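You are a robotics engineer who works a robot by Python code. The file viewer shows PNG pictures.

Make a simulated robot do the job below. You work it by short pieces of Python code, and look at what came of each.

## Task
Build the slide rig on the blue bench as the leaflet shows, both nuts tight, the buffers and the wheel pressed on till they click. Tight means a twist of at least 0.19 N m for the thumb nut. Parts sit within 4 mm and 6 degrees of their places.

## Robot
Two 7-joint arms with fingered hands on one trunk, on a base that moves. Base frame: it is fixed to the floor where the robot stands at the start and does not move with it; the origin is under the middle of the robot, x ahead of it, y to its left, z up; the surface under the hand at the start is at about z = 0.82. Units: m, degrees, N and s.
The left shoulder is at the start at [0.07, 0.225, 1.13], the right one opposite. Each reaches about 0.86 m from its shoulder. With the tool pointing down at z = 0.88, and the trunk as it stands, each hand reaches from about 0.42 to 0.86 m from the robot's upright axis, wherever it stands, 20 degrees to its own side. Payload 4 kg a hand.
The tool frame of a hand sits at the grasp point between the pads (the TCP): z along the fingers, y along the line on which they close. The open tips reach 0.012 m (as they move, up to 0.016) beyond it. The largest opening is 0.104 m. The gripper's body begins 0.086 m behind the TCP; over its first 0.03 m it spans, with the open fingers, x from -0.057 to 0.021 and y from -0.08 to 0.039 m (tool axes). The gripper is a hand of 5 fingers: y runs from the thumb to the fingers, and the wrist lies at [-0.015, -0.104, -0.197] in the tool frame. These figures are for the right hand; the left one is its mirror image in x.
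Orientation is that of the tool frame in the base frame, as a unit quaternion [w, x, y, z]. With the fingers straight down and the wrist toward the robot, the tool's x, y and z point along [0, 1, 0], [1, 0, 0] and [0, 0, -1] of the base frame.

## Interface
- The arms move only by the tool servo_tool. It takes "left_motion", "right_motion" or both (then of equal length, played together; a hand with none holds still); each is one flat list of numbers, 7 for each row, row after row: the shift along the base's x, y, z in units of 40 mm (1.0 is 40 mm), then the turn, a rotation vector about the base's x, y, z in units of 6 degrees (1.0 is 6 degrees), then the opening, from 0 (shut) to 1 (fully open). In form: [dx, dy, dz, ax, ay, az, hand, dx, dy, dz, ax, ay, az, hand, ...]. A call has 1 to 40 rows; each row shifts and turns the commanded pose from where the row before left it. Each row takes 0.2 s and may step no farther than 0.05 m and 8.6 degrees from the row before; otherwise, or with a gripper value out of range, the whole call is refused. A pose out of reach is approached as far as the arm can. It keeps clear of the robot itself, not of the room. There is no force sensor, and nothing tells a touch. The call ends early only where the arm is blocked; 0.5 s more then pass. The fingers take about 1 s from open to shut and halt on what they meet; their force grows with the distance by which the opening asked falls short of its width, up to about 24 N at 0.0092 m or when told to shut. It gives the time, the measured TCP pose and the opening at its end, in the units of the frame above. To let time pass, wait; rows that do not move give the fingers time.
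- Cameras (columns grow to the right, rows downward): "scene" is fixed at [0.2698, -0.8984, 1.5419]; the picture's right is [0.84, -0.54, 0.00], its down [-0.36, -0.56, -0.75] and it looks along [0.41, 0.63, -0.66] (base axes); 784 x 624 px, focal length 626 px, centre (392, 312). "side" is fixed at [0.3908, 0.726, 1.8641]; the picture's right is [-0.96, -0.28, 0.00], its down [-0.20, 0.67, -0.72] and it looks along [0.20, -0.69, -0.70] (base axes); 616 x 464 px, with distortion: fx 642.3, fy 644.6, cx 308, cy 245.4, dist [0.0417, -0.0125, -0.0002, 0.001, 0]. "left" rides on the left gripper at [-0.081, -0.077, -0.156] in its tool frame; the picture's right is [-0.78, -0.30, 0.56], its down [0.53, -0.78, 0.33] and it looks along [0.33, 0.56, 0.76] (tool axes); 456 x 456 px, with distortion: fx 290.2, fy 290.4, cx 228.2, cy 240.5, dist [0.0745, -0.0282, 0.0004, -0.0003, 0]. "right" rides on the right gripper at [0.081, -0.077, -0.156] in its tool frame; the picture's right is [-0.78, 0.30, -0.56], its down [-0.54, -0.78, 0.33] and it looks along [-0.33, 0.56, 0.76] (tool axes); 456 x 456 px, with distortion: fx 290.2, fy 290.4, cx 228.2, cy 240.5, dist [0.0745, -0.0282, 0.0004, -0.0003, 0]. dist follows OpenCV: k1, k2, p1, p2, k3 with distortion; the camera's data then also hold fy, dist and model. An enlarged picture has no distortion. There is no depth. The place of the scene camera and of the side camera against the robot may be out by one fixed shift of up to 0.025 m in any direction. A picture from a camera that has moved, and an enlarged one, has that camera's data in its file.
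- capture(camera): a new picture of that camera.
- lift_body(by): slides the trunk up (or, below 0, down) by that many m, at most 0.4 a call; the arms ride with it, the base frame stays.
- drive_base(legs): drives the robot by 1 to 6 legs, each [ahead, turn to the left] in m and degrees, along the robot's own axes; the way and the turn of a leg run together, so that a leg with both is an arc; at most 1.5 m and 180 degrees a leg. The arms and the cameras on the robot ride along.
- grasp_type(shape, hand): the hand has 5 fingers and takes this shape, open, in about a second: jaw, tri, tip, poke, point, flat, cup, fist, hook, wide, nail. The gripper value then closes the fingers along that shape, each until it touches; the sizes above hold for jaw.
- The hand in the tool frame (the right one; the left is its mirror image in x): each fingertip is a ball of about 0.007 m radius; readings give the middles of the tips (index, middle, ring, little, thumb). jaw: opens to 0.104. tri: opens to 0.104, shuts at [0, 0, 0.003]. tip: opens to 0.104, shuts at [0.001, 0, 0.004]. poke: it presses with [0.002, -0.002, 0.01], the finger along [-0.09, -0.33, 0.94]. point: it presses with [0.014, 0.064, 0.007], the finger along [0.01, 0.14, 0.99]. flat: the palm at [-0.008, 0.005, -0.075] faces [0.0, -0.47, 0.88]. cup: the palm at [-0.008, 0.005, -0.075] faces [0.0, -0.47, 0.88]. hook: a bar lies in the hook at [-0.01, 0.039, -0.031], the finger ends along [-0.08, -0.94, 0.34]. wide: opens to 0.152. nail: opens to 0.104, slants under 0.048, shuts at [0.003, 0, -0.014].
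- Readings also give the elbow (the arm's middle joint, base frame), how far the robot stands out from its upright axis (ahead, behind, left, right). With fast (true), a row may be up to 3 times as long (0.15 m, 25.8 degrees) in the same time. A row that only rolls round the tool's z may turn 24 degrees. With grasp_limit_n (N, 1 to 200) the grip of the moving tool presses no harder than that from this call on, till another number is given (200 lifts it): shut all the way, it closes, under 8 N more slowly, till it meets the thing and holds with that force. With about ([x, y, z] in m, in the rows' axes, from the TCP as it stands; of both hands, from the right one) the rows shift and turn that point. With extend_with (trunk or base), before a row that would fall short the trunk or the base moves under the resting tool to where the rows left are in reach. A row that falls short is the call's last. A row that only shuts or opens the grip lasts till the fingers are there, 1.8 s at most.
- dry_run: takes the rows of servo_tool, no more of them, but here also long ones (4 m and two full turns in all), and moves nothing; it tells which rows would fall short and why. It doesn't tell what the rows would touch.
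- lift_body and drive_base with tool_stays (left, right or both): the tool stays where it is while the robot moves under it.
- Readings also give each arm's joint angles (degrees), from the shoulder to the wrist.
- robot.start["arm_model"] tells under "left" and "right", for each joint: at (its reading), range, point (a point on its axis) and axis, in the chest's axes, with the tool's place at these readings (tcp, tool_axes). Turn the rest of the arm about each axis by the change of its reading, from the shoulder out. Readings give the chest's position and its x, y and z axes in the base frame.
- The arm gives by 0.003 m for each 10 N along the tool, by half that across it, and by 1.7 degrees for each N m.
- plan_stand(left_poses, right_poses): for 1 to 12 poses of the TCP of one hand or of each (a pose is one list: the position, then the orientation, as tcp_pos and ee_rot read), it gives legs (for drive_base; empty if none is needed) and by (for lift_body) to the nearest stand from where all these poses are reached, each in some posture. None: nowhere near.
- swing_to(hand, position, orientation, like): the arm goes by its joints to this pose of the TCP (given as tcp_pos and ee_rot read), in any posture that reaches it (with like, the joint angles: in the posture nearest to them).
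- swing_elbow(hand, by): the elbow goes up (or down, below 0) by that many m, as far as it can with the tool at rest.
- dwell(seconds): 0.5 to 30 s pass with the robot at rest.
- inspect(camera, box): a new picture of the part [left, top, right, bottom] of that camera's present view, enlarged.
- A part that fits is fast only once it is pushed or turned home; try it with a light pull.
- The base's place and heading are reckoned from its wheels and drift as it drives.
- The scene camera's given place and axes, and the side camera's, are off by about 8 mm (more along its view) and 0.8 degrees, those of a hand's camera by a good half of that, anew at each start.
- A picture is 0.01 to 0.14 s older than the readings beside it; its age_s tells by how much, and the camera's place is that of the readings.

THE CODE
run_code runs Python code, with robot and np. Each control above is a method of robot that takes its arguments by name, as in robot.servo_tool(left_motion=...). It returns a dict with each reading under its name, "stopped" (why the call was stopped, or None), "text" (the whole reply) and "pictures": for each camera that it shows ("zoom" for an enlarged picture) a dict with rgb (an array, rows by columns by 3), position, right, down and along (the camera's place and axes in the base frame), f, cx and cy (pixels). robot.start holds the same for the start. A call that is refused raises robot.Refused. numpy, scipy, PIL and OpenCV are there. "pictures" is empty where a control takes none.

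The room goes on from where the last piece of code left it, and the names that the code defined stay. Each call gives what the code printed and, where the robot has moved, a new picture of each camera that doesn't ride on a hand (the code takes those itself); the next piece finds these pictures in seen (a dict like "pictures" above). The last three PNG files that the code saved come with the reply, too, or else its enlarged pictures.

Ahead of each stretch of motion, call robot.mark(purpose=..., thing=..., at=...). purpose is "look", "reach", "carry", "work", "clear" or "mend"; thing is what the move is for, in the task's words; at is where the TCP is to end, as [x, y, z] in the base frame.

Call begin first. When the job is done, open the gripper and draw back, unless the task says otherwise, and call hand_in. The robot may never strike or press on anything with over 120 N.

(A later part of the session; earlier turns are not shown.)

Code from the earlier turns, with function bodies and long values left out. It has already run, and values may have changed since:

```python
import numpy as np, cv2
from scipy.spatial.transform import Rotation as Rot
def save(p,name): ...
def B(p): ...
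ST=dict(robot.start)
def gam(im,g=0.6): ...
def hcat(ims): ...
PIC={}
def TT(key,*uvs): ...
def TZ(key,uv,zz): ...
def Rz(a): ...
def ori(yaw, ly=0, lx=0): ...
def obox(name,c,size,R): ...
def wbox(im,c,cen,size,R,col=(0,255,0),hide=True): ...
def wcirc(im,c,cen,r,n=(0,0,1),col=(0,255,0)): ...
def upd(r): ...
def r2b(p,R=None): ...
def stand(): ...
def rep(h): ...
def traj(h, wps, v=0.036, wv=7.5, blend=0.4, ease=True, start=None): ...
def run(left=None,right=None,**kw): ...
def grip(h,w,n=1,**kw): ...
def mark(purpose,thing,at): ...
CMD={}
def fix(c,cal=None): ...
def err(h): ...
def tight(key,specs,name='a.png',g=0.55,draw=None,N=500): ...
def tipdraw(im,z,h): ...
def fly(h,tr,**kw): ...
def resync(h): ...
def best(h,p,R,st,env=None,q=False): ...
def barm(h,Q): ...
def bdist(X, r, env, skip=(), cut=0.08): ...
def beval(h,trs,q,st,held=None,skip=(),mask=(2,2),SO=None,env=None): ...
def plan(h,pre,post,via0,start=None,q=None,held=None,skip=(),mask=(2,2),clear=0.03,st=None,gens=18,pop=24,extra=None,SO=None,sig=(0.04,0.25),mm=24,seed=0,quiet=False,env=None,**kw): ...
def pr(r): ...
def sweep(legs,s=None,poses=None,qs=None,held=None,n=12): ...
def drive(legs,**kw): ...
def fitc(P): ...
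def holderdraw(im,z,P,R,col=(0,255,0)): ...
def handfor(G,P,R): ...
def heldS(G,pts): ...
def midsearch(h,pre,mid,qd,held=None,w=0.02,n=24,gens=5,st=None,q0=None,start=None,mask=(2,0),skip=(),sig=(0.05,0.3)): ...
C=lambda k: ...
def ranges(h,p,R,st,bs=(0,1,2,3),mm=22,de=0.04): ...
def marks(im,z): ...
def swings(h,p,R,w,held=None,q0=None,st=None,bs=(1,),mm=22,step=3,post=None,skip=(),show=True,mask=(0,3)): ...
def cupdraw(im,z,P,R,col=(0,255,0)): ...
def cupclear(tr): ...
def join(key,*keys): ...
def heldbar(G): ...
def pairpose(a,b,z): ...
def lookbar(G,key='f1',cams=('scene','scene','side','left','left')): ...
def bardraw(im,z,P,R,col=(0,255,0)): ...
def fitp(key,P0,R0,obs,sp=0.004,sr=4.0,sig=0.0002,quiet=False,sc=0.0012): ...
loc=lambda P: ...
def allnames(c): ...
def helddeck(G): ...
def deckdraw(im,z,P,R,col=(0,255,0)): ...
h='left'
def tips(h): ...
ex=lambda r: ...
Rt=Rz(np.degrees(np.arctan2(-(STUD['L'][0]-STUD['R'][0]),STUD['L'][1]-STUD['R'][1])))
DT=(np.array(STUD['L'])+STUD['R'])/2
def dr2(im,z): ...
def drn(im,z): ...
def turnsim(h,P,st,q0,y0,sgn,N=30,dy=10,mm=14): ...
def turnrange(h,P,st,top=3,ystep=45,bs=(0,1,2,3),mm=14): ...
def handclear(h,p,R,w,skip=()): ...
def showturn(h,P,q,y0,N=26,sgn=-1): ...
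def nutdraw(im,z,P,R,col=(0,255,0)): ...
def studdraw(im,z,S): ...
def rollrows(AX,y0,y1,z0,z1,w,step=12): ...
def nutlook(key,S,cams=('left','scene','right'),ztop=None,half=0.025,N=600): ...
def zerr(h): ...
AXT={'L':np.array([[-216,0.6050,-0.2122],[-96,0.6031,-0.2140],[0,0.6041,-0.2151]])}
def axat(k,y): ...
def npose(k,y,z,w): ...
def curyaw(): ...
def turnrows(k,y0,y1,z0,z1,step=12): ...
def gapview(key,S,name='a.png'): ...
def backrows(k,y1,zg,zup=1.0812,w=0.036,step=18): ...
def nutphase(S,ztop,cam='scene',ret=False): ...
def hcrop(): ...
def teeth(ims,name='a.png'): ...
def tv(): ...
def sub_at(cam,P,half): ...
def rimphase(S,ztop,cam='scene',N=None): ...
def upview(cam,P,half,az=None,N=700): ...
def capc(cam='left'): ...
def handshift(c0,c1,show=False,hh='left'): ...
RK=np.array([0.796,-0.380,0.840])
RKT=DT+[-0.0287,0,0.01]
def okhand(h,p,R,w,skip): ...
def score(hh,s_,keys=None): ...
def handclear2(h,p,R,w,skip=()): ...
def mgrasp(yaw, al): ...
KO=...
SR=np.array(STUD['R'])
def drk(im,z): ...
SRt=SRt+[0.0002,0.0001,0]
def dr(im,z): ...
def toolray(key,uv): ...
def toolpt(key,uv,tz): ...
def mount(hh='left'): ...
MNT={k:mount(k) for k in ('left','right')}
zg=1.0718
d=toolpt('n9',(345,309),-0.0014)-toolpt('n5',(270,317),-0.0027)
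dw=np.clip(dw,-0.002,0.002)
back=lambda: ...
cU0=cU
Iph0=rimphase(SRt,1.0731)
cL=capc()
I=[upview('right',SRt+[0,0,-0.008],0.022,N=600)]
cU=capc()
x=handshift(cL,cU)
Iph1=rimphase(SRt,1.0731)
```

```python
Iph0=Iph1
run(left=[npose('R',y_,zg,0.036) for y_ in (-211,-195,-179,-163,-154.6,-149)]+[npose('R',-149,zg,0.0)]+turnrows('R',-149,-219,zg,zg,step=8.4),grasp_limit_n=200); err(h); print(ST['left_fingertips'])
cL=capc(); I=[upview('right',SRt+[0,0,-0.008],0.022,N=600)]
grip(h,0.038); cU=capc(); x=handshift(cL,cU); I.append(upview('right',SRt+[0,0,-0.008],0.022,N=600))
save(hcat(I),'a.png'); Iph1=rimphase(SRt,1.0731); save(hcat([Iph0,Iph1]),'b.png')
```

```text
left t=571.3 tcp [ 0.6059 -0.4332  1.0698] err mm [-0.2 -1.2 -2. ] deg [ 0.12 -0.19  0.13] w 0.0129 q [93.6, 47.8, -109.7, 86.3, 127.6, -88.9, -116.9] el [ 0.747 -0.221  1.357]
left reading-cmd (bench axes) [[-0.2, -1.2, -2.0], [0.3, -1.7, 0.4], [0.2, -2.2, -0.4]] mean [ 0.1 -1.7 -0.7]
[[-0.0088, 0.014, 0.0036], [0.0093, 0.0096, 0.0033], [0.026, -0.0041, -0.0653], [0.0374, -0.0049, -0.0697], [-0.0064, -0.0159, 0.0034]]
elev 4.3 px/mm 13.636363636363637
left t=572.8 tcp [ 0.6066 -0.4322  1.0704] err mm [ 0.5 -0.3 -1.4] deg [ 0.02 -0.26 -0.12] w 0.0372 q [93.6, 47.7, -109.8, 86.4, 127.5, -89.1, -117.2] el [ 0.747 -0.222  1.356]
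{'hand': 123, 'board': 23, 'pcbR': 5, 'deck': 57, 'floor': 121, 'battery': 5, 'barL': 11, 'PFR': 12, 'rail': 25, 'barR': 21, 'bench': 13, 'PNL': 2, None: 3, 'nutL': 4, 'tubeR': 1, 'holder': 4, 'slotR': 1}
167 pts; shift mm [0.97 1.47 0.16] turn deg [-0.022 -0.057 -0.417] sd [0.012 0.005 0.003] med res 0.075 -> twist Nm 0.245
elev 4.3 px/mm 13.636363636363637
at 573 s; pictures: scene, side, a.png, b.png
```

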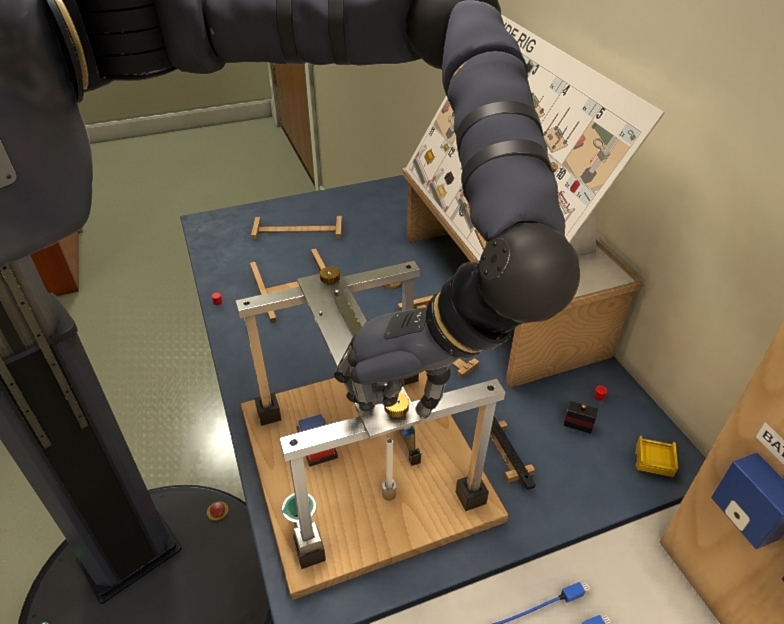

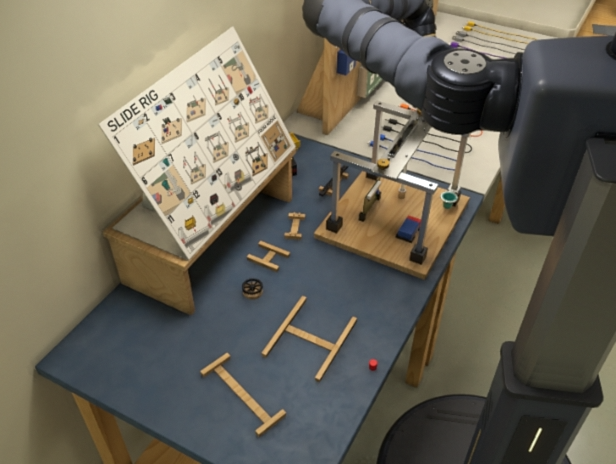

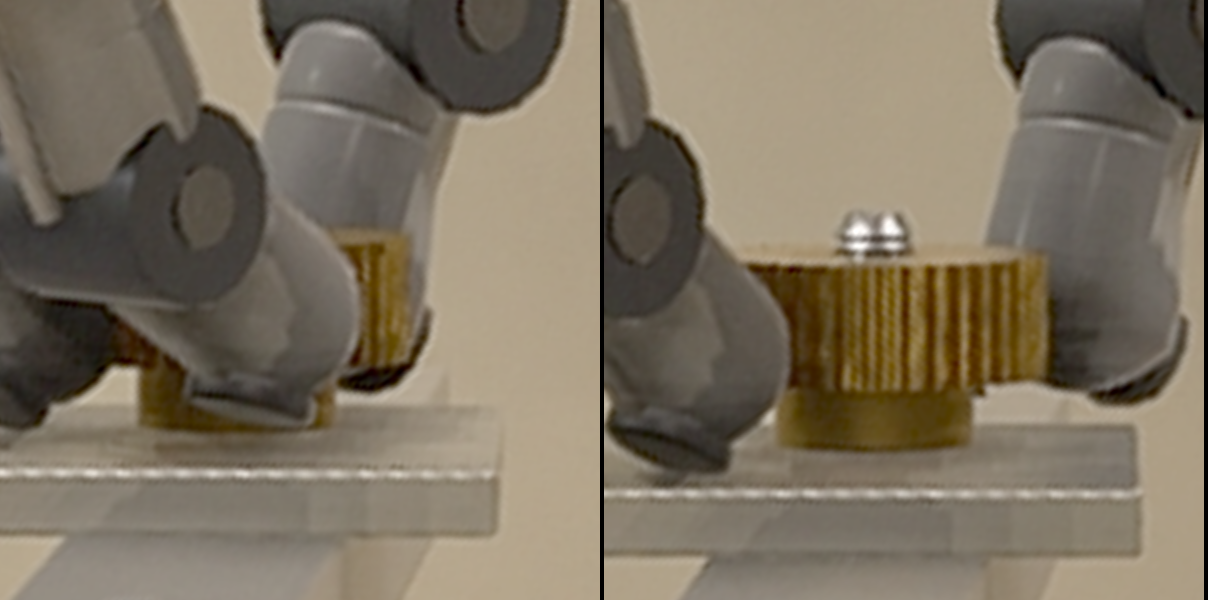

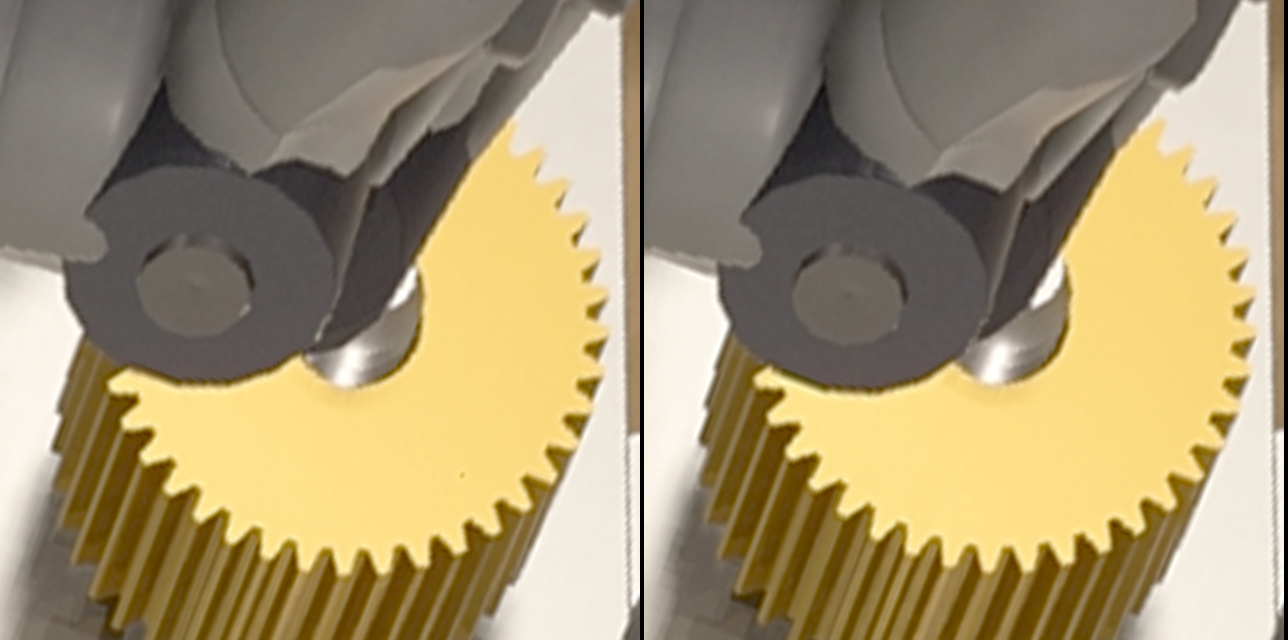

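```python
Iph0=Iph1
run(left=[npose('R',y_,zg,0.036) for y_ in (-211,-195,-179,-173)]+[npose('R',-173,zg,0.0)]+turnrows('R',-173,-219,zg,zg,step=7.7),grasp_limit_n=200); err(h); print(ST['left_fingertips'])
cL=capc()
mark('clear','thumb nut',r2b(*CMD[h])[0])
grip(h,0.036); cU=capc(); x=handshift(cL,cU)
Iph1=rimphase(SRt,1.0731); save(hcat([Iph0,Iph1]),'b.png')
tight('g9',[('scene',DT+[0,0.085,0],0.04),('scene',DT+[0,-0.085,0],0.04),('side',DT+[0,0.085,0],0.04),('side',DT+[0,-0.085,0],0.04)],draw=lambda im,z:deckdraw(im,z,DT,Rt),N=490)
```

```text
left t=576.7 tcp [ 0.6066 -0.4327  1.0707] err mm [ 0.5 -0.8 -1.1] deg [-0.06  0.1  -0.12] w 0.0138 q [92.6, 47.9, -109.2, 86.2, 127.0, -88.8, -117.4] el [ 0.747 -0.225  1.359]
left reading-cmd (bench axes) [[0.5, -0.8, -1.1], [2.2, 0.5, -0.4], [-0.4, -0.5, -0.5]] mean [ 0.7 -0.3 -0.7]
[[-0.0099, 0.0126, 0.0034], [0.0107, 0.0127, 0.003], [0.0247, -0.0053, -0.0651], [0.0366, -0.0062, -0.0699], [-0.0075, -0.0151, 0.0015]]
left t=578.5 tcp [ 0.6065 -0.4333  1.0713] err mm [ 0.4 -1.4 -0.5] deg [-0.04 -0.16 -0.37] w 0.0377 q [92.6, 47.8, -109.2, 86.1, 126.9, -88.9, -117.5] el [ 0.748 -0.222  1.359]
{'hand': 123, 'board': 26, 'bench': 15, 'PFR': 15, 'pcbR': 6, 'deck': 78, 'nutL': 3, 'floor': 130, 'rail': 15, 'barR': 25, 'barL': 6, 'battery': 6, None: 3, 'tubeR': 3, 'PNL': 3, 'slotL': 1}
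183 pts; shift mm [-2.61 -3.14  0.3 ] turn deg [-0.177  0.023 -0.126] sd [0.018 0.007 0.005] med res 0.226 -> twist Nm 0.074
at 578 s; pictures: scene, side, b.png, a.png
```

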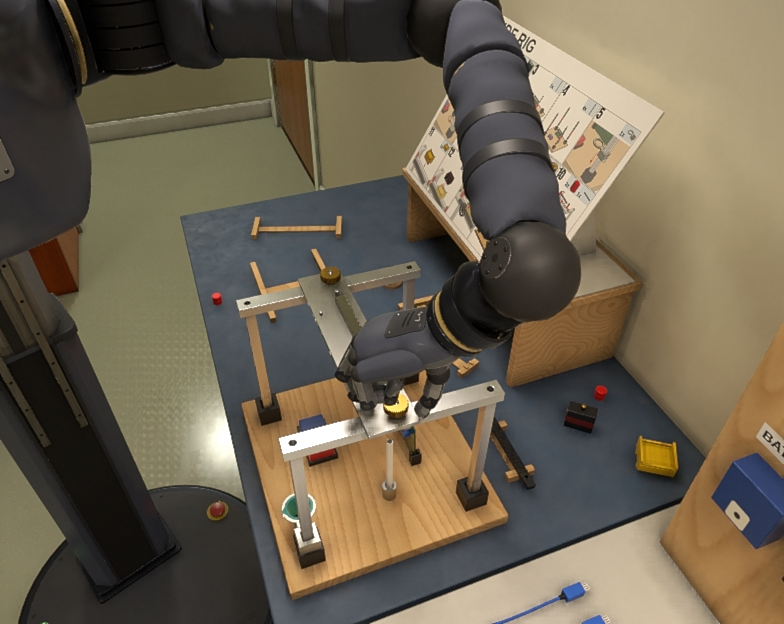

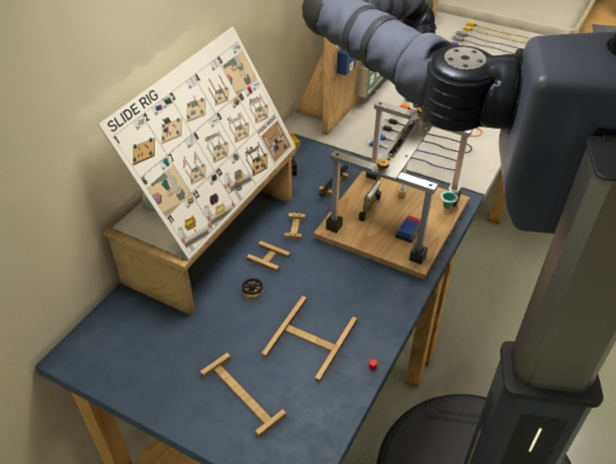

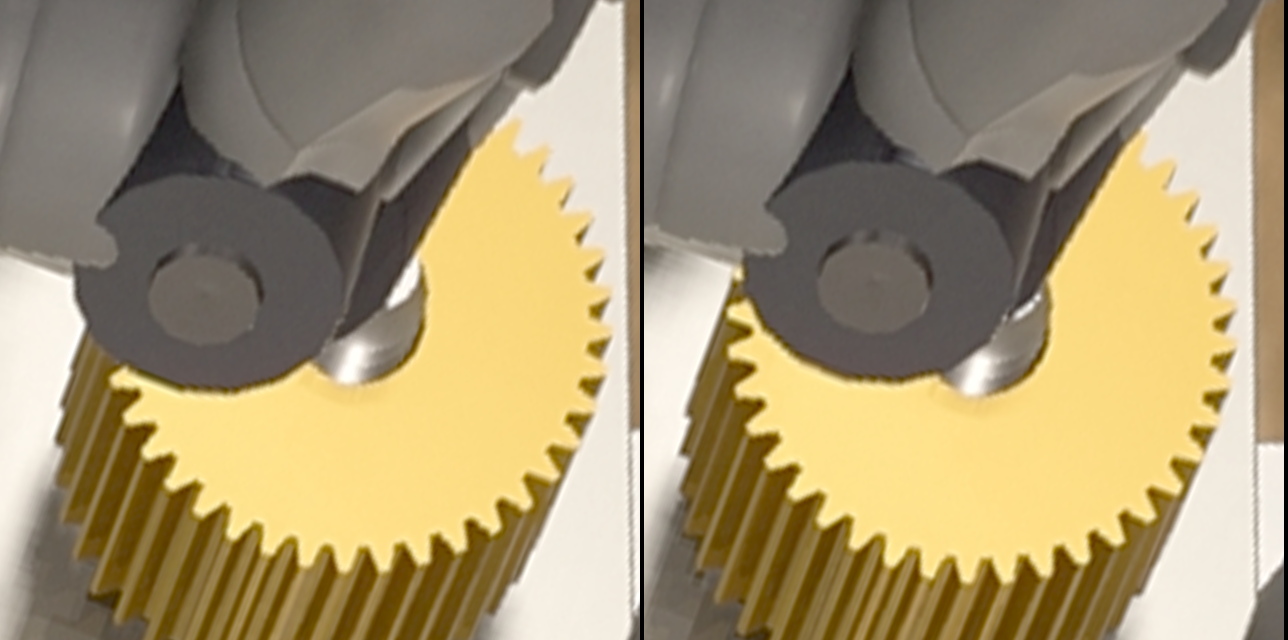

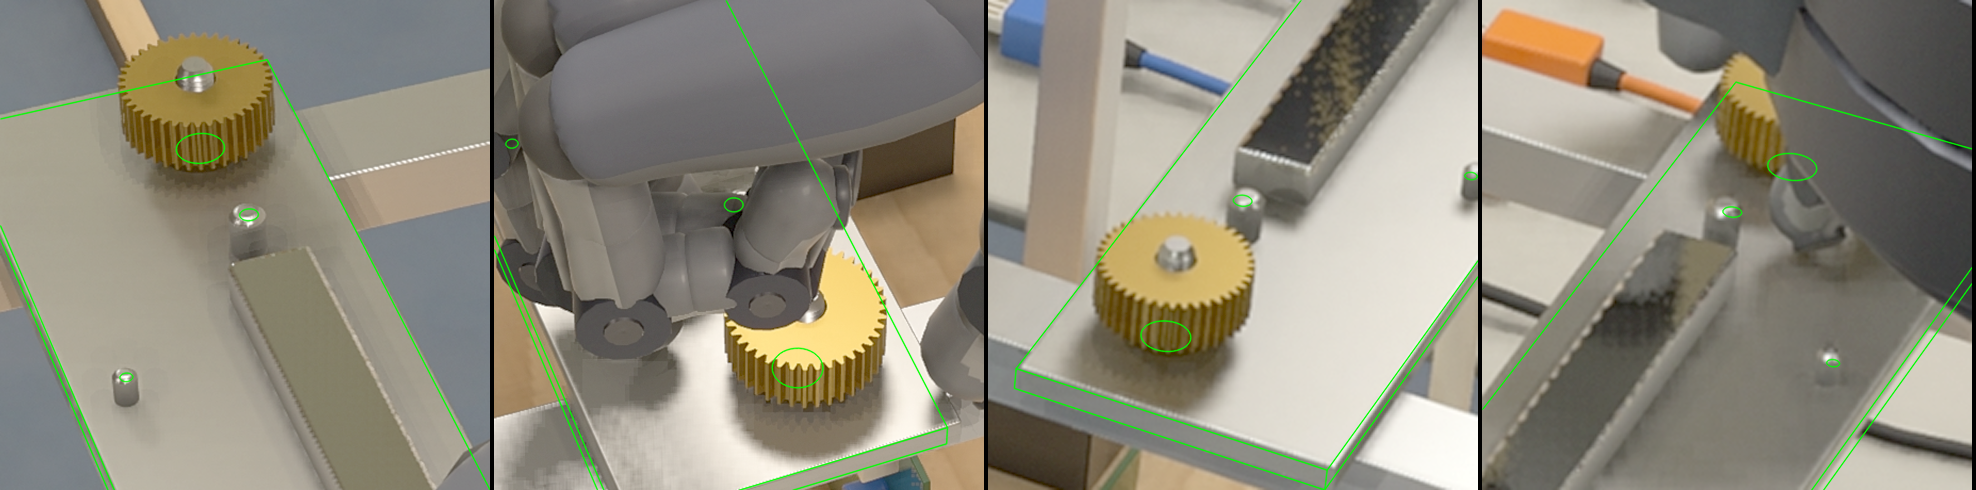

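```python
def flowshow(c0,c1,k=20,name='b.png'):
    g0,g1=[cv2.GaussianBlur(cv2.cvtColor(gam(c['rgb'],0.6),cv2.COLOR_RGB2GRAY),(0,0),0.8) for c in (c0,c1)]
    pts=cv2.goodFeaturesToTrack(g0,400,0.004,8,blockSize=5).reshape(-1,2)
    p1,stt,_=cv2.calcOpticalFlowPyrLK(g0,g1,pts,None,winSize=(13,13),maxLevel=1,criteria=(3,50,0.001))
    im=cv2.resize(gam(c0['rgb'],0.6),None,fx=2,fy=2)
    for a,b in zip(pts,p1):
        if np.linalg.norm(b-a)<4: cv2.arrowedLine(im,tuple(int(v) for v in a*2),tuple(int(v) for v in a*2+(b-a)*k),(255,0,0),1,tipLength=0.2)
    return im
print(cL.get('age_s'),cU.get('age_s'))
save(hcat([flowshow(cL,cU),flowshow(cU0,cU)]),'b.png')
```

```text
0.038 0.045
at 578 s; pictures: b.png
```

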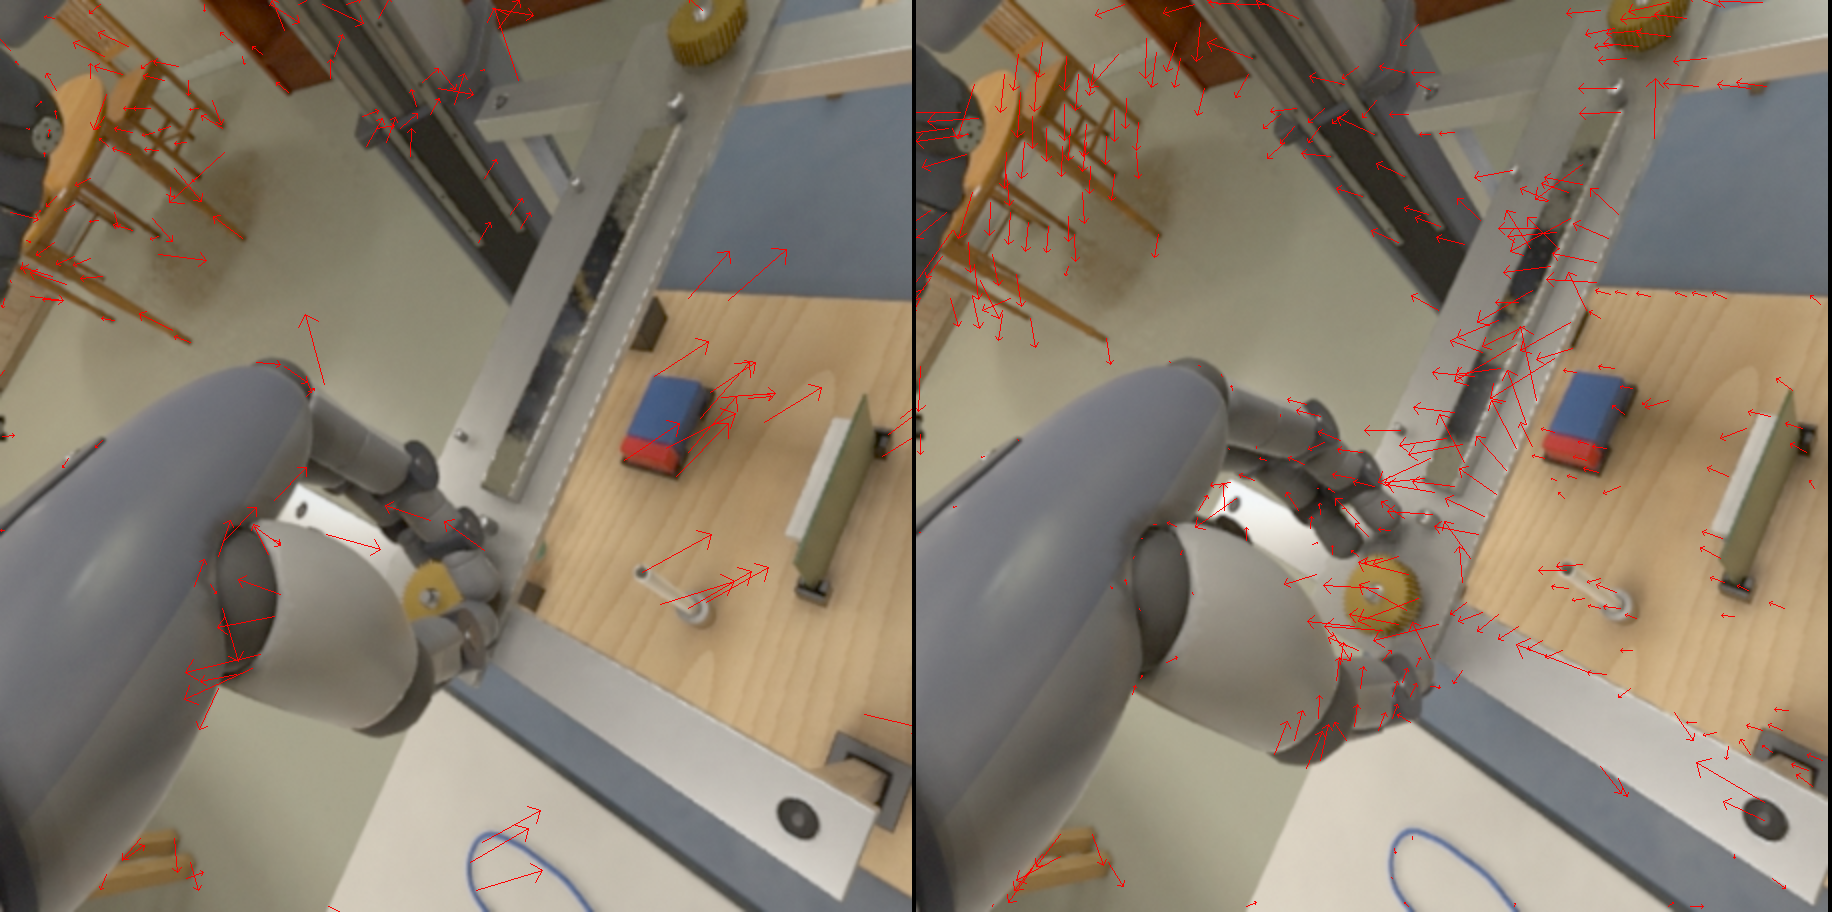

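```python
obox('nutR',np.r_[SR[:2],1.067],[0.025,0.025,0.018],np.eye(3)); st=stand(); print(st)
print(C('rack_l'),C('rack_r'))
tight('r0',[('scene',[0.795,-0.435,0.84],0.022),('side',[0.797,-0.325,0.84],0.022),('side',[0.795,-0.435,0.84],0.022),('scene',DT+[-0.0287,0.055,0.002],0.012)],N=490)
for ly in (0,5,10,15):
    for lx in (0,5):
        R=ori(180,ly,lx); print(ly,lx,handclear2(h,RK,R,0.026,('rack',)),ranges(h,RK,R,st,mm=18,de=0.025),'||',ranges(h,RKT,R,st,mm=18,de=0.025))
```

```text
(np.float64(0.2132769099122673), np.float64(-0.09168268322069698), np.float64(-69.82046257607482), np.float64(1.3535999999999997))
[ 0.7964 -0.3248  0.8419] [ 0.7937 -0.4347  0.8419]
0 0 -4:leaflet b0 psi -110..140 best -110 m20 [62, 21, 126, 23, 90, 92, 18] | b1 psi 45..125 best 59 m20 [45, 37, -35, 23, 81, -94, -139] || b0 psi 65..105 best 70 m25 [19, 64, -23, 119, -77, 89, 109] | b1 psi 65..105 best 70 m25 [19, 64, -23, 119, 103, -89, -71] | b2 psi 125..135 best 130 m21 [-45, 123, 13, 119, -33, 45, 77] | b3 psi 125..125 best 125 m19 [-47, 119, 18, 119, 142, -47, -98]
0 5 -2:shelf none || b0 psi 65..105 best 75 m27 [21, 68, -27, 116, -70, 85, 104] | b1 psi 65..105 best 75 m27 [21, 68, -27, 116, 110, -85, -76] | b2 psi 130..135 best 135 m21 [-45, 126, 9, 116, -20, 46, 64]
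5 0 10:leaflet none || b0 psi 65..105 best 80 m27 [38, 70, -46, 116, -71, 84, 109] | b1 psi 65..105 best 80 m27 [38, 70, -46, 116, 109, -84, -71] | b2 psi 135..135 best 135 m18 [-47, 129, 13, 116, -26, 47, 75]
5 5 13:shelf none || b0 psi 65..105 best 80 m30 [34, 70, -43, 113, -66, 84, 106] | b1 psi 65..105 best 80 m30 [34, 70, -43, 113, 114, -84, -74]
10 0 18:board none || b0 psi 70..105 best 85 m30 [53, 70, -63, 113, -66, 83, 111] | b1 psi 70..105 best 85 m30 [53, 70, -63, 113, 114, -83, -69]
10 5 20:board none || b0 psi 70..105 best 90 m33 [60, 72, -74, 110, -59, 79, 105] | b1 psi 70..105 best 90 m33 [60, 72, -74, 110, 121, -79, -75]
15 0 17:board none || b0 psi 75..110 best 95 m34 [77, 69, -92, 110, -59, 79, 109] | b1 psi 75..110 best 95 m34 [77, 69, -92, 110, 121, -79, -71]
15 5 20:board none || b0 psi 75..110 best 100 m36 [85, 69, -103, 108, -52, 76, 103] | b1 psi 75..110 best 95 m35 [74, 69, -90, 108, 125, -79, -75]
at 578 s; pictures: a.png
```

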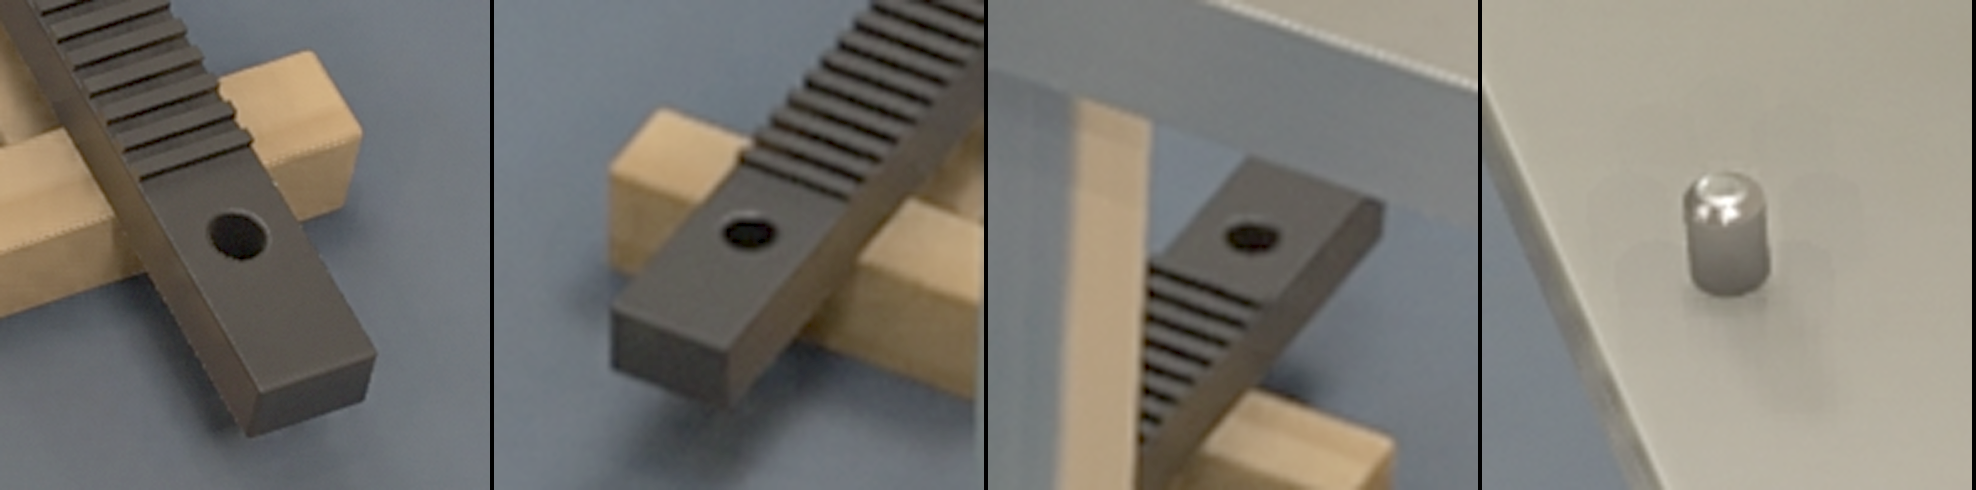

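```python
print('hole R',TT('r0',(238,236),(1253,237)),'corner far-right top',TT('r0',(377,351),(1249,154)),'near-right top',TT('r0',(262,388),(1384,201)),'near-right bottom',TT('r0',(251,435),(1381,240)))
print('L end',TZ('r0',(749,231),0.8419),TZ('r0',(614,312),0.8419),TZ('r0',(729,346),0.8419))
for nm,a,b in (('L',(729,346),(727,402)),('R',(262,388),(251,435))):
    P=TZ('r0',a,0.8419); 
    print(nm,[ (zz,round(float(np.linalg.norm((TZ('r0',b,zz)-P)[:2])*1000),2)) for zz in (0.836,0.835,0.834,0.833)])
print('pin',[ (zz,round(float(np.linalg.norm((TZ('r0',(1730,268),1.0591)-TZ('r0',(1722,187),1.0591+zz))[:2])*1000),2)) for zz in (0.004,0.0045,0.005,0.0055,0.006)], TZ('r0',(1730,268),1.0591))
KO['rk']=[(RK,ori(180,7,0)),(RK,ori(180,10,0))]; KO['rkT']=[(RKT,ori(180,7,0))]
for cz in (1.18,1.22,1.26,1.30):
    s_=st[:3]+(cz,); print(cz,{k:round(float(max(best('left',p,R,s_) for p,R in o)),1) for k,o in KO.items()})
    print('   ',ranges(h,RK,ori(180,7,0),s_,mm=18,de=0.025),'||',ranges(h,RKT,ori(180,7,0),s_,mm=18,de=0.025,bs=(1,)))
```

```text
hole R [ 0.7937 -0.4349  0.8421  0.061 ] corner far-right top [ 0.8005 -0.4482  0.8397  0.0674] near-right top [ 0.788  -0.4482  0.8397  0.856 ] near-right bottom [ 0.7879 -0.4491  0.8344  0.2149]
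L end [ 0.7966 -0.3252  0.8419] [ 0.8019 -0.3096  0.8419] [ 0.7908 -0.3103  0.8419]
L [(0.836, 0.6), (0.835, 0.59), (0.834, 1.78), (0.833, 2.96)]
R [(0.836, 0.95), (0.835, 0.27), (0.834, 0.46), (0.833, 1.14)]
pin [(0.004, 1.48), (0.0045, 0.9), (0.005, 0.33), (0.0055, 0.25), (0.006, 0.82)] [ 0.5759 -0.2702  1.0591]
1.18 {'b2': 0.8, 'ca': 0.9, 'mo': 1.0, 'rk': 0.7, 'rkT': 1.1, 'caT': 0.3, 'pinR': 1.4, 'pinL': 0.9, 'b1': 0.6}
    b0 psi 115..119 best 115 m26 [86, 57, -115, 56, -44, 89, 61] | b1 psi 115..119 best 115 m26 [86, 57, -115, 56, 136, -89, -119] || b1 psi 75..95 best 90 m26 [116, 73, -104, 115, 138, -87, -65]
1.22 {'b2': 0.9, 'ca': 0.9, 'mo': 1.2, 'rk': 0.9, 'rkT': 1.1, 'caT': 0.4, 'pinR': 1.3, 'pinL': 0.8, 'b1': 0.8}
    b0 psi 100..125 best 119 m29 [82, 54, -118, 51, -41, 86, 56] | b1 psi 100..125 best 115 m27 [78, 55, -110, 51, 134, -87, -122] || b1 psi 75..100 best 90 m27 [104, 74, -98, 117, 132, -85, -66]
1.26 {'b2': 0.9, 'ca': 1.0, 'mo': 1.3, 'rk': 1.0, 'rkT': 1.1, 'caT': 0.5, 'pinR': 1.3, 'pinL': 0.8, 'b1': 1.0}
    b0 psi -119..130 best 119 m29 [74, 50, -113, 44, -42, 85, 53] | b1 psi 85..125 best 115 m28 [71, 51, -106, 44, 133, -87, -126] || b1 psi 75..100 best 85 m26 [75, 74, -73, 117, 124, -86, -65]
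1.3 {'b2': 1.1, 'ca': 1.2, 'mo': 1.3, 'rk': 1.1, 'rkT': 1.1, 'caT': 0.5, 'pinR': 1.4, 'pinL': 0.8, 'b1': 1.2}
    b0 psi -115..135 best 125 m29 [68, 44, -114, 33, -38, 85, 47] | b1 psi 80..125 best 115 m27 [64, 45, -102, 33, 132, -87, -131] || b1 psi 70..100 best 80 m27 [51, 71, -52, 117, 117, -88, -66]
at 578 s; pictures: none, as the robot has not moved
```

```python
RKp=np.array([0.7951,-0.3800,0.8412]); RKy=np.degrees(np.arctan2(-(0.7966-0.7937),0.1097)); print(RKy)
Rr=ori(180+RKy,7,0); dz=1.28-st[3]; stL=st[:3]+(1.28,)
pg=RKp+[0,0,0.0015]; hov=pg+[0,0,0.022]
p0,R0_=r2b(*CMD[h])
print([handclear2(h,pg+[0,0,z_],Rr,0.026,('rack',)) for z_ in (0,0.02,0.05,0.1,0.15,0.2)])
best_=None
for sd_ in (1,2):
    trA,qA=plan(h,[(p0+[0,0,0.035],ori(-215),0.036)],[(pg+[-0.004,-0.01,0.06-dz],Rr,0.026)],[([0.70,-0.42,1.12],ori(-200)),([0.775,-0.40,1.07],Rr)],skip=('rack',),mask=(3,0),gens=25,mm=22,seed=sd_,clear=0.025)
    if best_ is None or plan.cost<best_[0]: best_=(plan.cost,trA,qA)
_,trA,qA=best_; print(np.array([t[0] for t in trA]).round(3)[::2].tolist())
p1=trA[-1][0]+[0,0,dz]
t2=traj(h,[(hov,Rr,0.026,0.6),(pg,Rr,0.026)],start=(p1,Rr,0.026)); r=beval(h,[t2],qA,stL,skip=('rack','bench'),mask=(0,0))[0]; pr(r); qg=r['Q'][-1]
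# clearance while the trunk sinks
for f in (0,0.33,0.66,1):
    s_=st[:3]+(st[3]+dz*f,); pr(beval(h,[[(trA[-1][0]+[0,0,dz*f],Rr,0.026)]*3],qA,s_,skip=('rack',),mask=(0,0))[0])
Gr=(pg-RKp, Rz(-RKy)@Rr); heldR=heldS((Rz(-RKy)@(pg-RKp),Rz(-RKy)@Rr),[[0,y_,-0.003,0.007] for y_ in np.linspace(-0.064,0.064,7)])
pp=DT+[-0.0287,0,0.0065+0.0053+0.006+0.002]
trB,qB=plan(h,[(pg+[0,0,0.05],Rr,0.01)],[(pp+[0,0,0.02],ori(180,7),0.01),(pp,ori(180,7),0.01,0.5)],[([0.775,-0.37,1.08],Rr),([0.68,-0.34,1.13],Rr)],start=(pg,Rr,0.01),q=qg,st=stL,held=heldR,skip=('rack',),mask=(3,3),gens=30,mm=22,clear=0.025)
print(np.array([t[0] for t in trB]).round(3)[::2].tolist())
```

```text
-1.5143032859520933
['18:leaflet', '18:leaflet', '21:leaflet', '34:leaflet', '35:barR', '43:barR']
left plan cost 28 {'m': 25, 'mend': 27, 'hand': 26, 'arm': 80, 'body': 80, 'other': 1000, 'travel': 112, 'jump': 6, 'n': 12, 'e': 0} qend [  79.   53. -112.   50.  135.  -88. -123.]
left plan cost 29 {'m': 23, 'mend': 27, 'hand': 26, 'arm': 80, 'body': 80, 'other': 1000, 'travel': 116, 'jump': 6, 'n': 12, 'e': 0} qend [  79.   53. -112.   50.  135.  -88. -123.]
[[0.606, -0.432, 1.076], [0.634, -0.427, 1.104], [0.703, -0.415, 1.097], [0.771, -0.405, 1.083], [0.798, -0.396, 1.038], [0.792, -0.39, 0.981]]
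{'m': 27, 'mend': 27, 'hand': 18, 'arm': 52, 'body': 80, 'other': 1000, 'travel': 36, 'jump': 4, 'n': 4, 'e': 0} [  71.   48. -111.   40.  137.  -86. -130.]
{'m': 27, 'mend': 27, 'hand': 31, 'arm': 80, 'body': 80, 'other': 1000, 'travel': 0, 'jump': 0, 'n': 3, 'e': 0} [  79.   53. -112.   50.  135.  -88. -123.]
{'m': 27, 'mend': 27, 'hand': 32, 'arm': 80, 'body': 80, 'other': 1000, 'travel': 0, 'jump': 0, 'n': 3, 'e': 0} [  79.   53. -112.   50.  135.  -88. -123.]
{'m': 27, 'mend': 27, 'hand': 34, 'arm': 78, 'body': 80, 'other': 1000, 'travel': 0, 'jump': 0, 'n': 3, 'e': 0} [  79.   53. -112.   50.  135.  -88. -123.]
{'m': 27, 'mend': 27, 'hand': 33, 'arm': 69, 'body': 80, 'other': 1000, 'travel': 0, 'jump': 0, 'n': 3, 'e': 0} [  79.   53. -112.   50.  135.  -88. -123.]
left plan cost 41 {'m': 29, 'mend': 35, 'hand': 26, 'arm': 53, 'body': 80, 'other': 1000, 'travel': 229, 'jump': 7, 'n': 16, 'e': 0} qend [ 105.   74. -108.  117.  129.  -78.  -71.]
[[0.795, -0.38, 0.847], [0.794, -0.381, 0.906], [0.791, -0.387, 0.976], [0.786, -0.392, 1.046], [0.737, -0.39, 1.081], [0.67, -0.385, 1.102], [0.61, -0.363, 1.11], [0.577, -0.327, 1.084]]
at 578 s; pictures: none, as the robot has not moved
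```

```python
mark('reach','rack',pg)
fly(h,trA,skip=('rack','nutR'),mask=(3,0))
upd(robot.lift_body(by=float(dz))); resync('left'); resync('right'); rep(h); st=stand(); print(st)
def rackdraw(im,z,P,R,col=(0,255,0)):
    wbox(im,z,P+R@[0,0,-0.0032],[0.012,0.139,0.0064],R,col)
    for y_ in (-1,1): wcirc(im,z,P+R@[0,0.055*y_,0],0.0024,R[:,2],col)
RR=Rz(RKy)
def dr(im,z): rackdraw(im,z,RKp,RR); tipdraw(im,z,h)
tight('r1',[('left',RKp,0.085),('scene',RKp+[0,0,0.03],0.085),('side',RKp+[0,0,0.03],0.085)],draw=dr,N=640)
```

```text
left t=581.4 tcp [ 0.7919 -0.3892  0.9728] err mm [ 0.8  0.8 -3.5] deg [-0.21 -0.01 -0.23] w 0.0263 q [80.3, 52.8, -113.3, 50.2, 135.8, -87.5, -123.0] el [ 0.757 -0.187  1.306]
left reading-cmd [ 1.1  0.  -2.3] [-0.21 -0.01 -0.23]
left t=582.8 tcp [ 0.791  -0.3931  0.9004] err mm [-0.9 -2.  -1.3] deg [0. 0. 0.] w 0.0268 q [80.7, 52.7, -114.0, 50.0, 136.2, -87.4, -123.2] el [ 0.759 -0.193  1.233]
(np.float64(0.21298296989368629), np.float64(-0.09041635022125466), np.float64(-69.80340658604587), np.float64(1.2764999999999997))
at 583 s; pictures: scene, side, a.png
```

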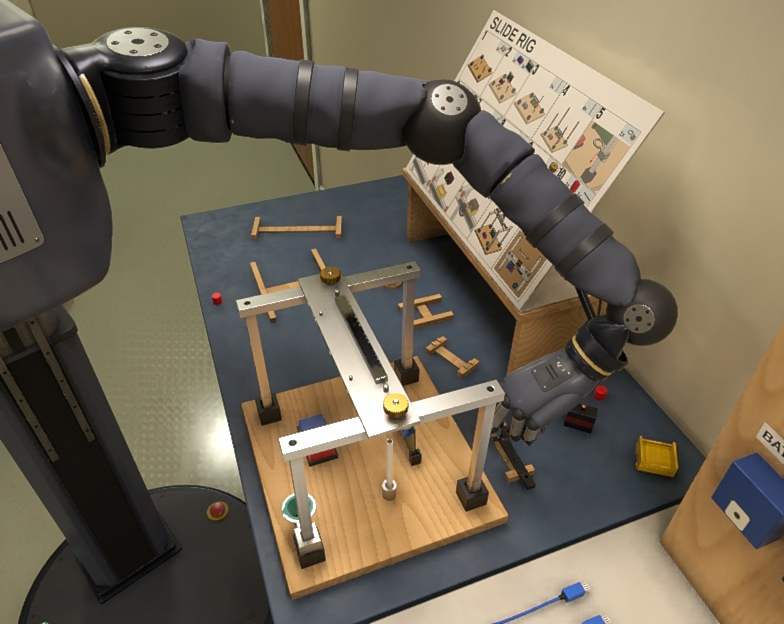

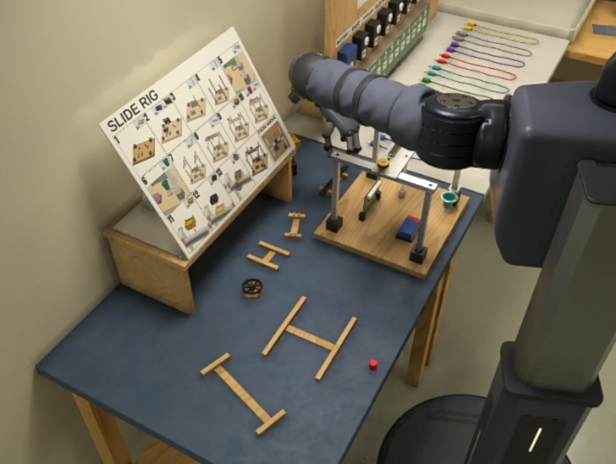

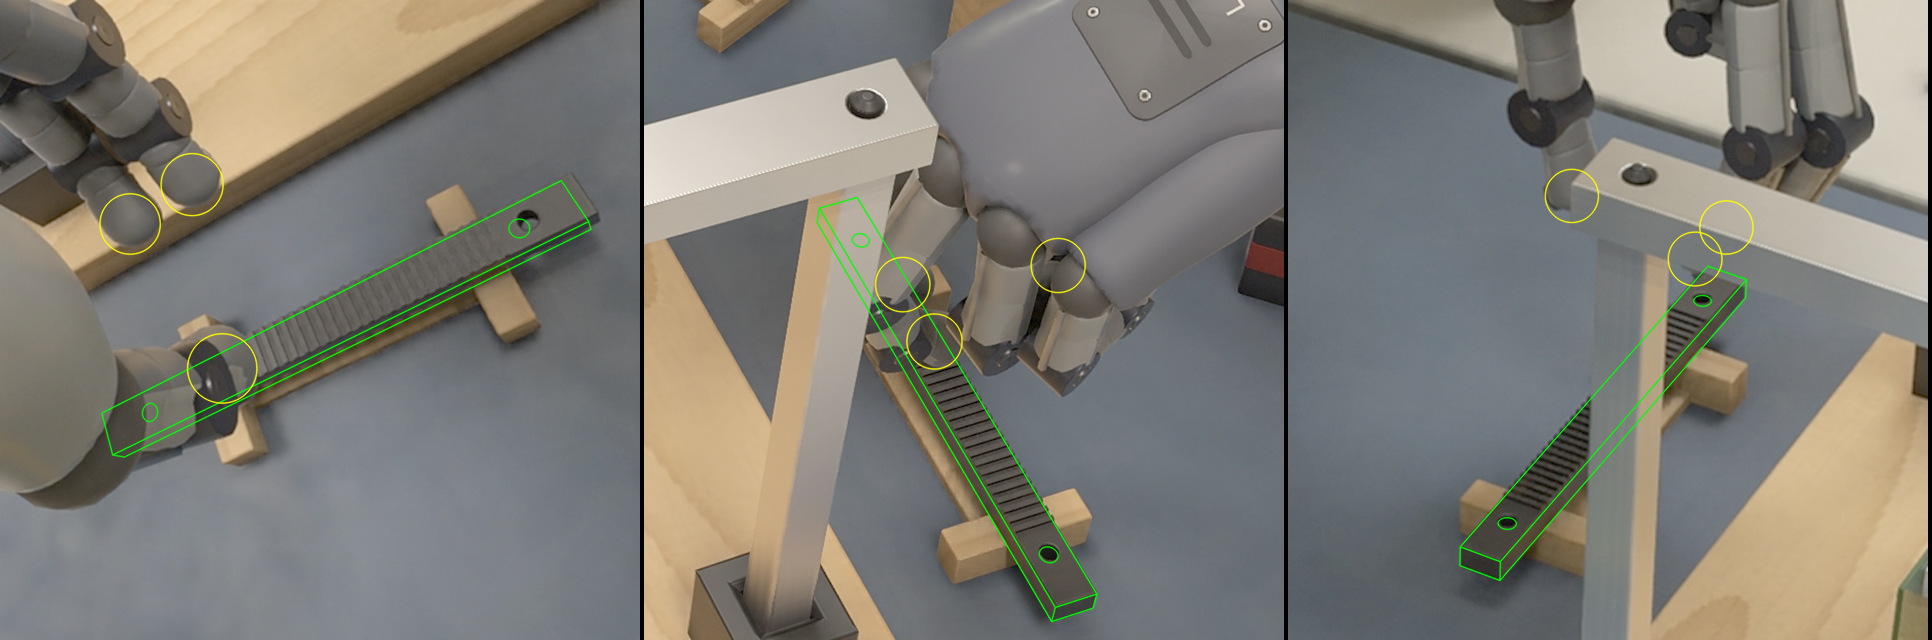

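```python
Pn=TZ('r1',(528,218),0.8412); dd=np.array(Pn)-(RKp+RR@[0,0.055,0]); print(dd.round(4))
pg=RKp+[dd[0]*0.7,dd[1]*0.7,0.0012]; hov=pg+[0,0,0.012]
fly(h,traj(h,[(hov+[0,0,0.012],Rr,0.026,0.6),(hov,Rr,0.026,0.3)]),skip=('rack','bench'),mask=(0,0)); print(ST['left_fingertips'])
tight('r2',[('left',RKp+[0,0.02,0],0.05),('scene',RKp+[0,0,0.008],0.035),('side',RKp+[0,0,0.008],0.035)],draw=dr,N=640)
```

```text
[-0.0011  0.0031  0.    ]
left t=583.7 tcp [ 0.7944 -0.378   0.8543] err mm [ 0.  -0.2 -0.1] deg [ 0.29 -0.13 -0.17] w 0.0268 q [73.5, 50.4, -112.1, 44.6, 136.4, -85.4, -127.5] el [ 0.748 -0.195  1.207]
left reading-cmd [0.1 0.9 0.1] [ 0.29 -0.13 -0.17]
[[-0.0084, 0.0201, 0.0039], [0.0096, 0.0199, 0.0033], [0.0248, -0.007, -0.0554], [0.037, -0.0079, -0.0627], [-0.0009, -0.0207, 0.0029]]
at 584 s; pictures: scene, side, a.png
```

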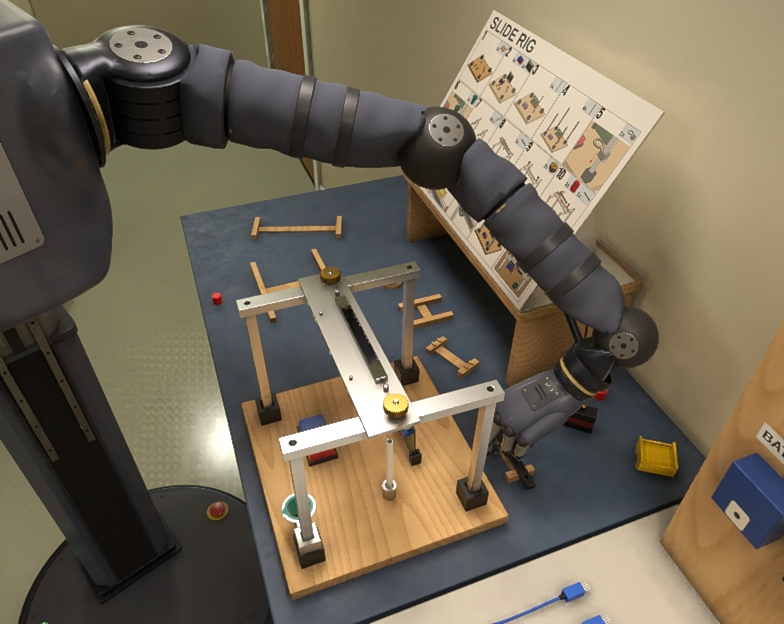

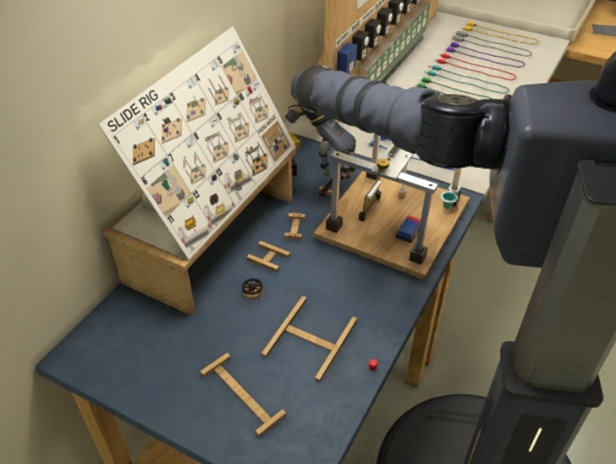

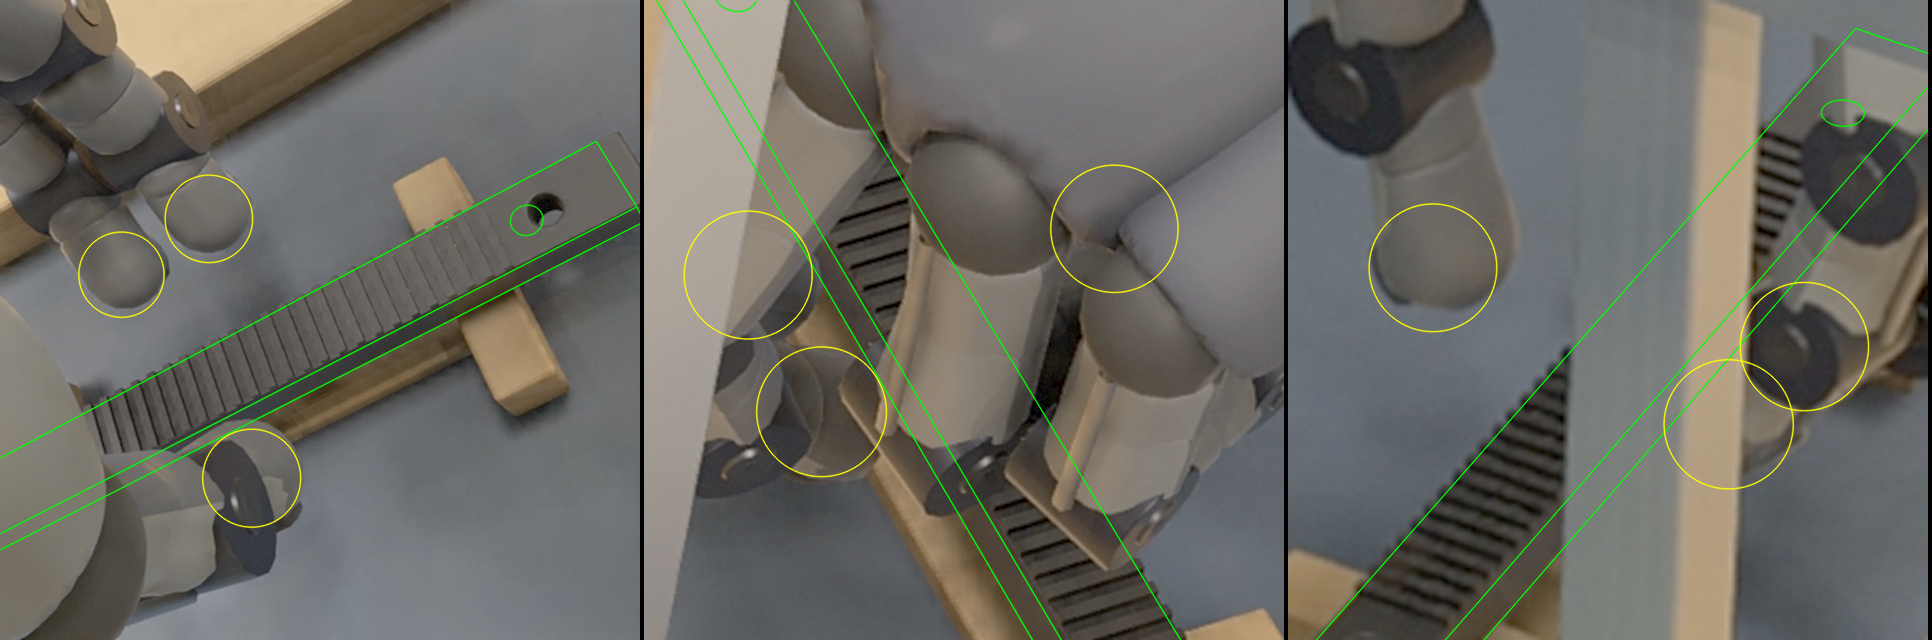

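```python
pg=RKp+[-0.0006,0.0028,0.0009]
run(left=traj(h,[(pg,Rr,0.022,0.25)])); err(h)
grip(h,0.0,grasp_limit_n=7); err(h); print(ST['left_fingertips'])
tight('r3',[('left',RKp+[0,0.02,0],0.05),('scene',RKp+[0,-0.03,0],0.045),('side',RKp+[0,0.02,0.004],0.05)],draw=dr,N=640)
```

```text
left t=584.8 tcp [ 0.7945 -0.3768  0.8425] err mm [0.  0.4 0.4] deg [ 0.22 -0.22 -0.17] w 0.0221 q [71.4, 48.8, -111.4, 41.6, 136.7, -85.3, -129.0] el [ 0.747 -0.203  1.194]
left reading-cmd (bench axes) [[0.0, 0.4, 0.4], [0.5, -0.1, 0.2], [0.2, 0.9, -0.6]] mean [ 0.2  0.4 -0. ]
left t=585.9 tcp [ 0.7945 -0.3769  0.8425] err mm [0.  0.3 0.4] deg [ 0.22 -0.22 -0.17] w 0.0094 q [71.4, 48.8, -111.4, 41.7, 136.7, -85.3, -129.0] el [ 0.746 -0.203  1.198]
left reading-cmd (bench axes) [[0.0, 0.3, 0.4], [0.6, -0.2, 0.2], [-0.4, 0.8, -0.8]] mean [ 0.1  0.3 -0.1]
[[-0.0087, 0.0115, 0.0038], [0.0086, 0.0112, 0.0034], [0.0249, -0.0067, -0.0568], [0.036, -0.0084, -0.063], [-0.0002, -0.0123, 0.0027]]
at 586 s; pictures: scene, side, a.png
```

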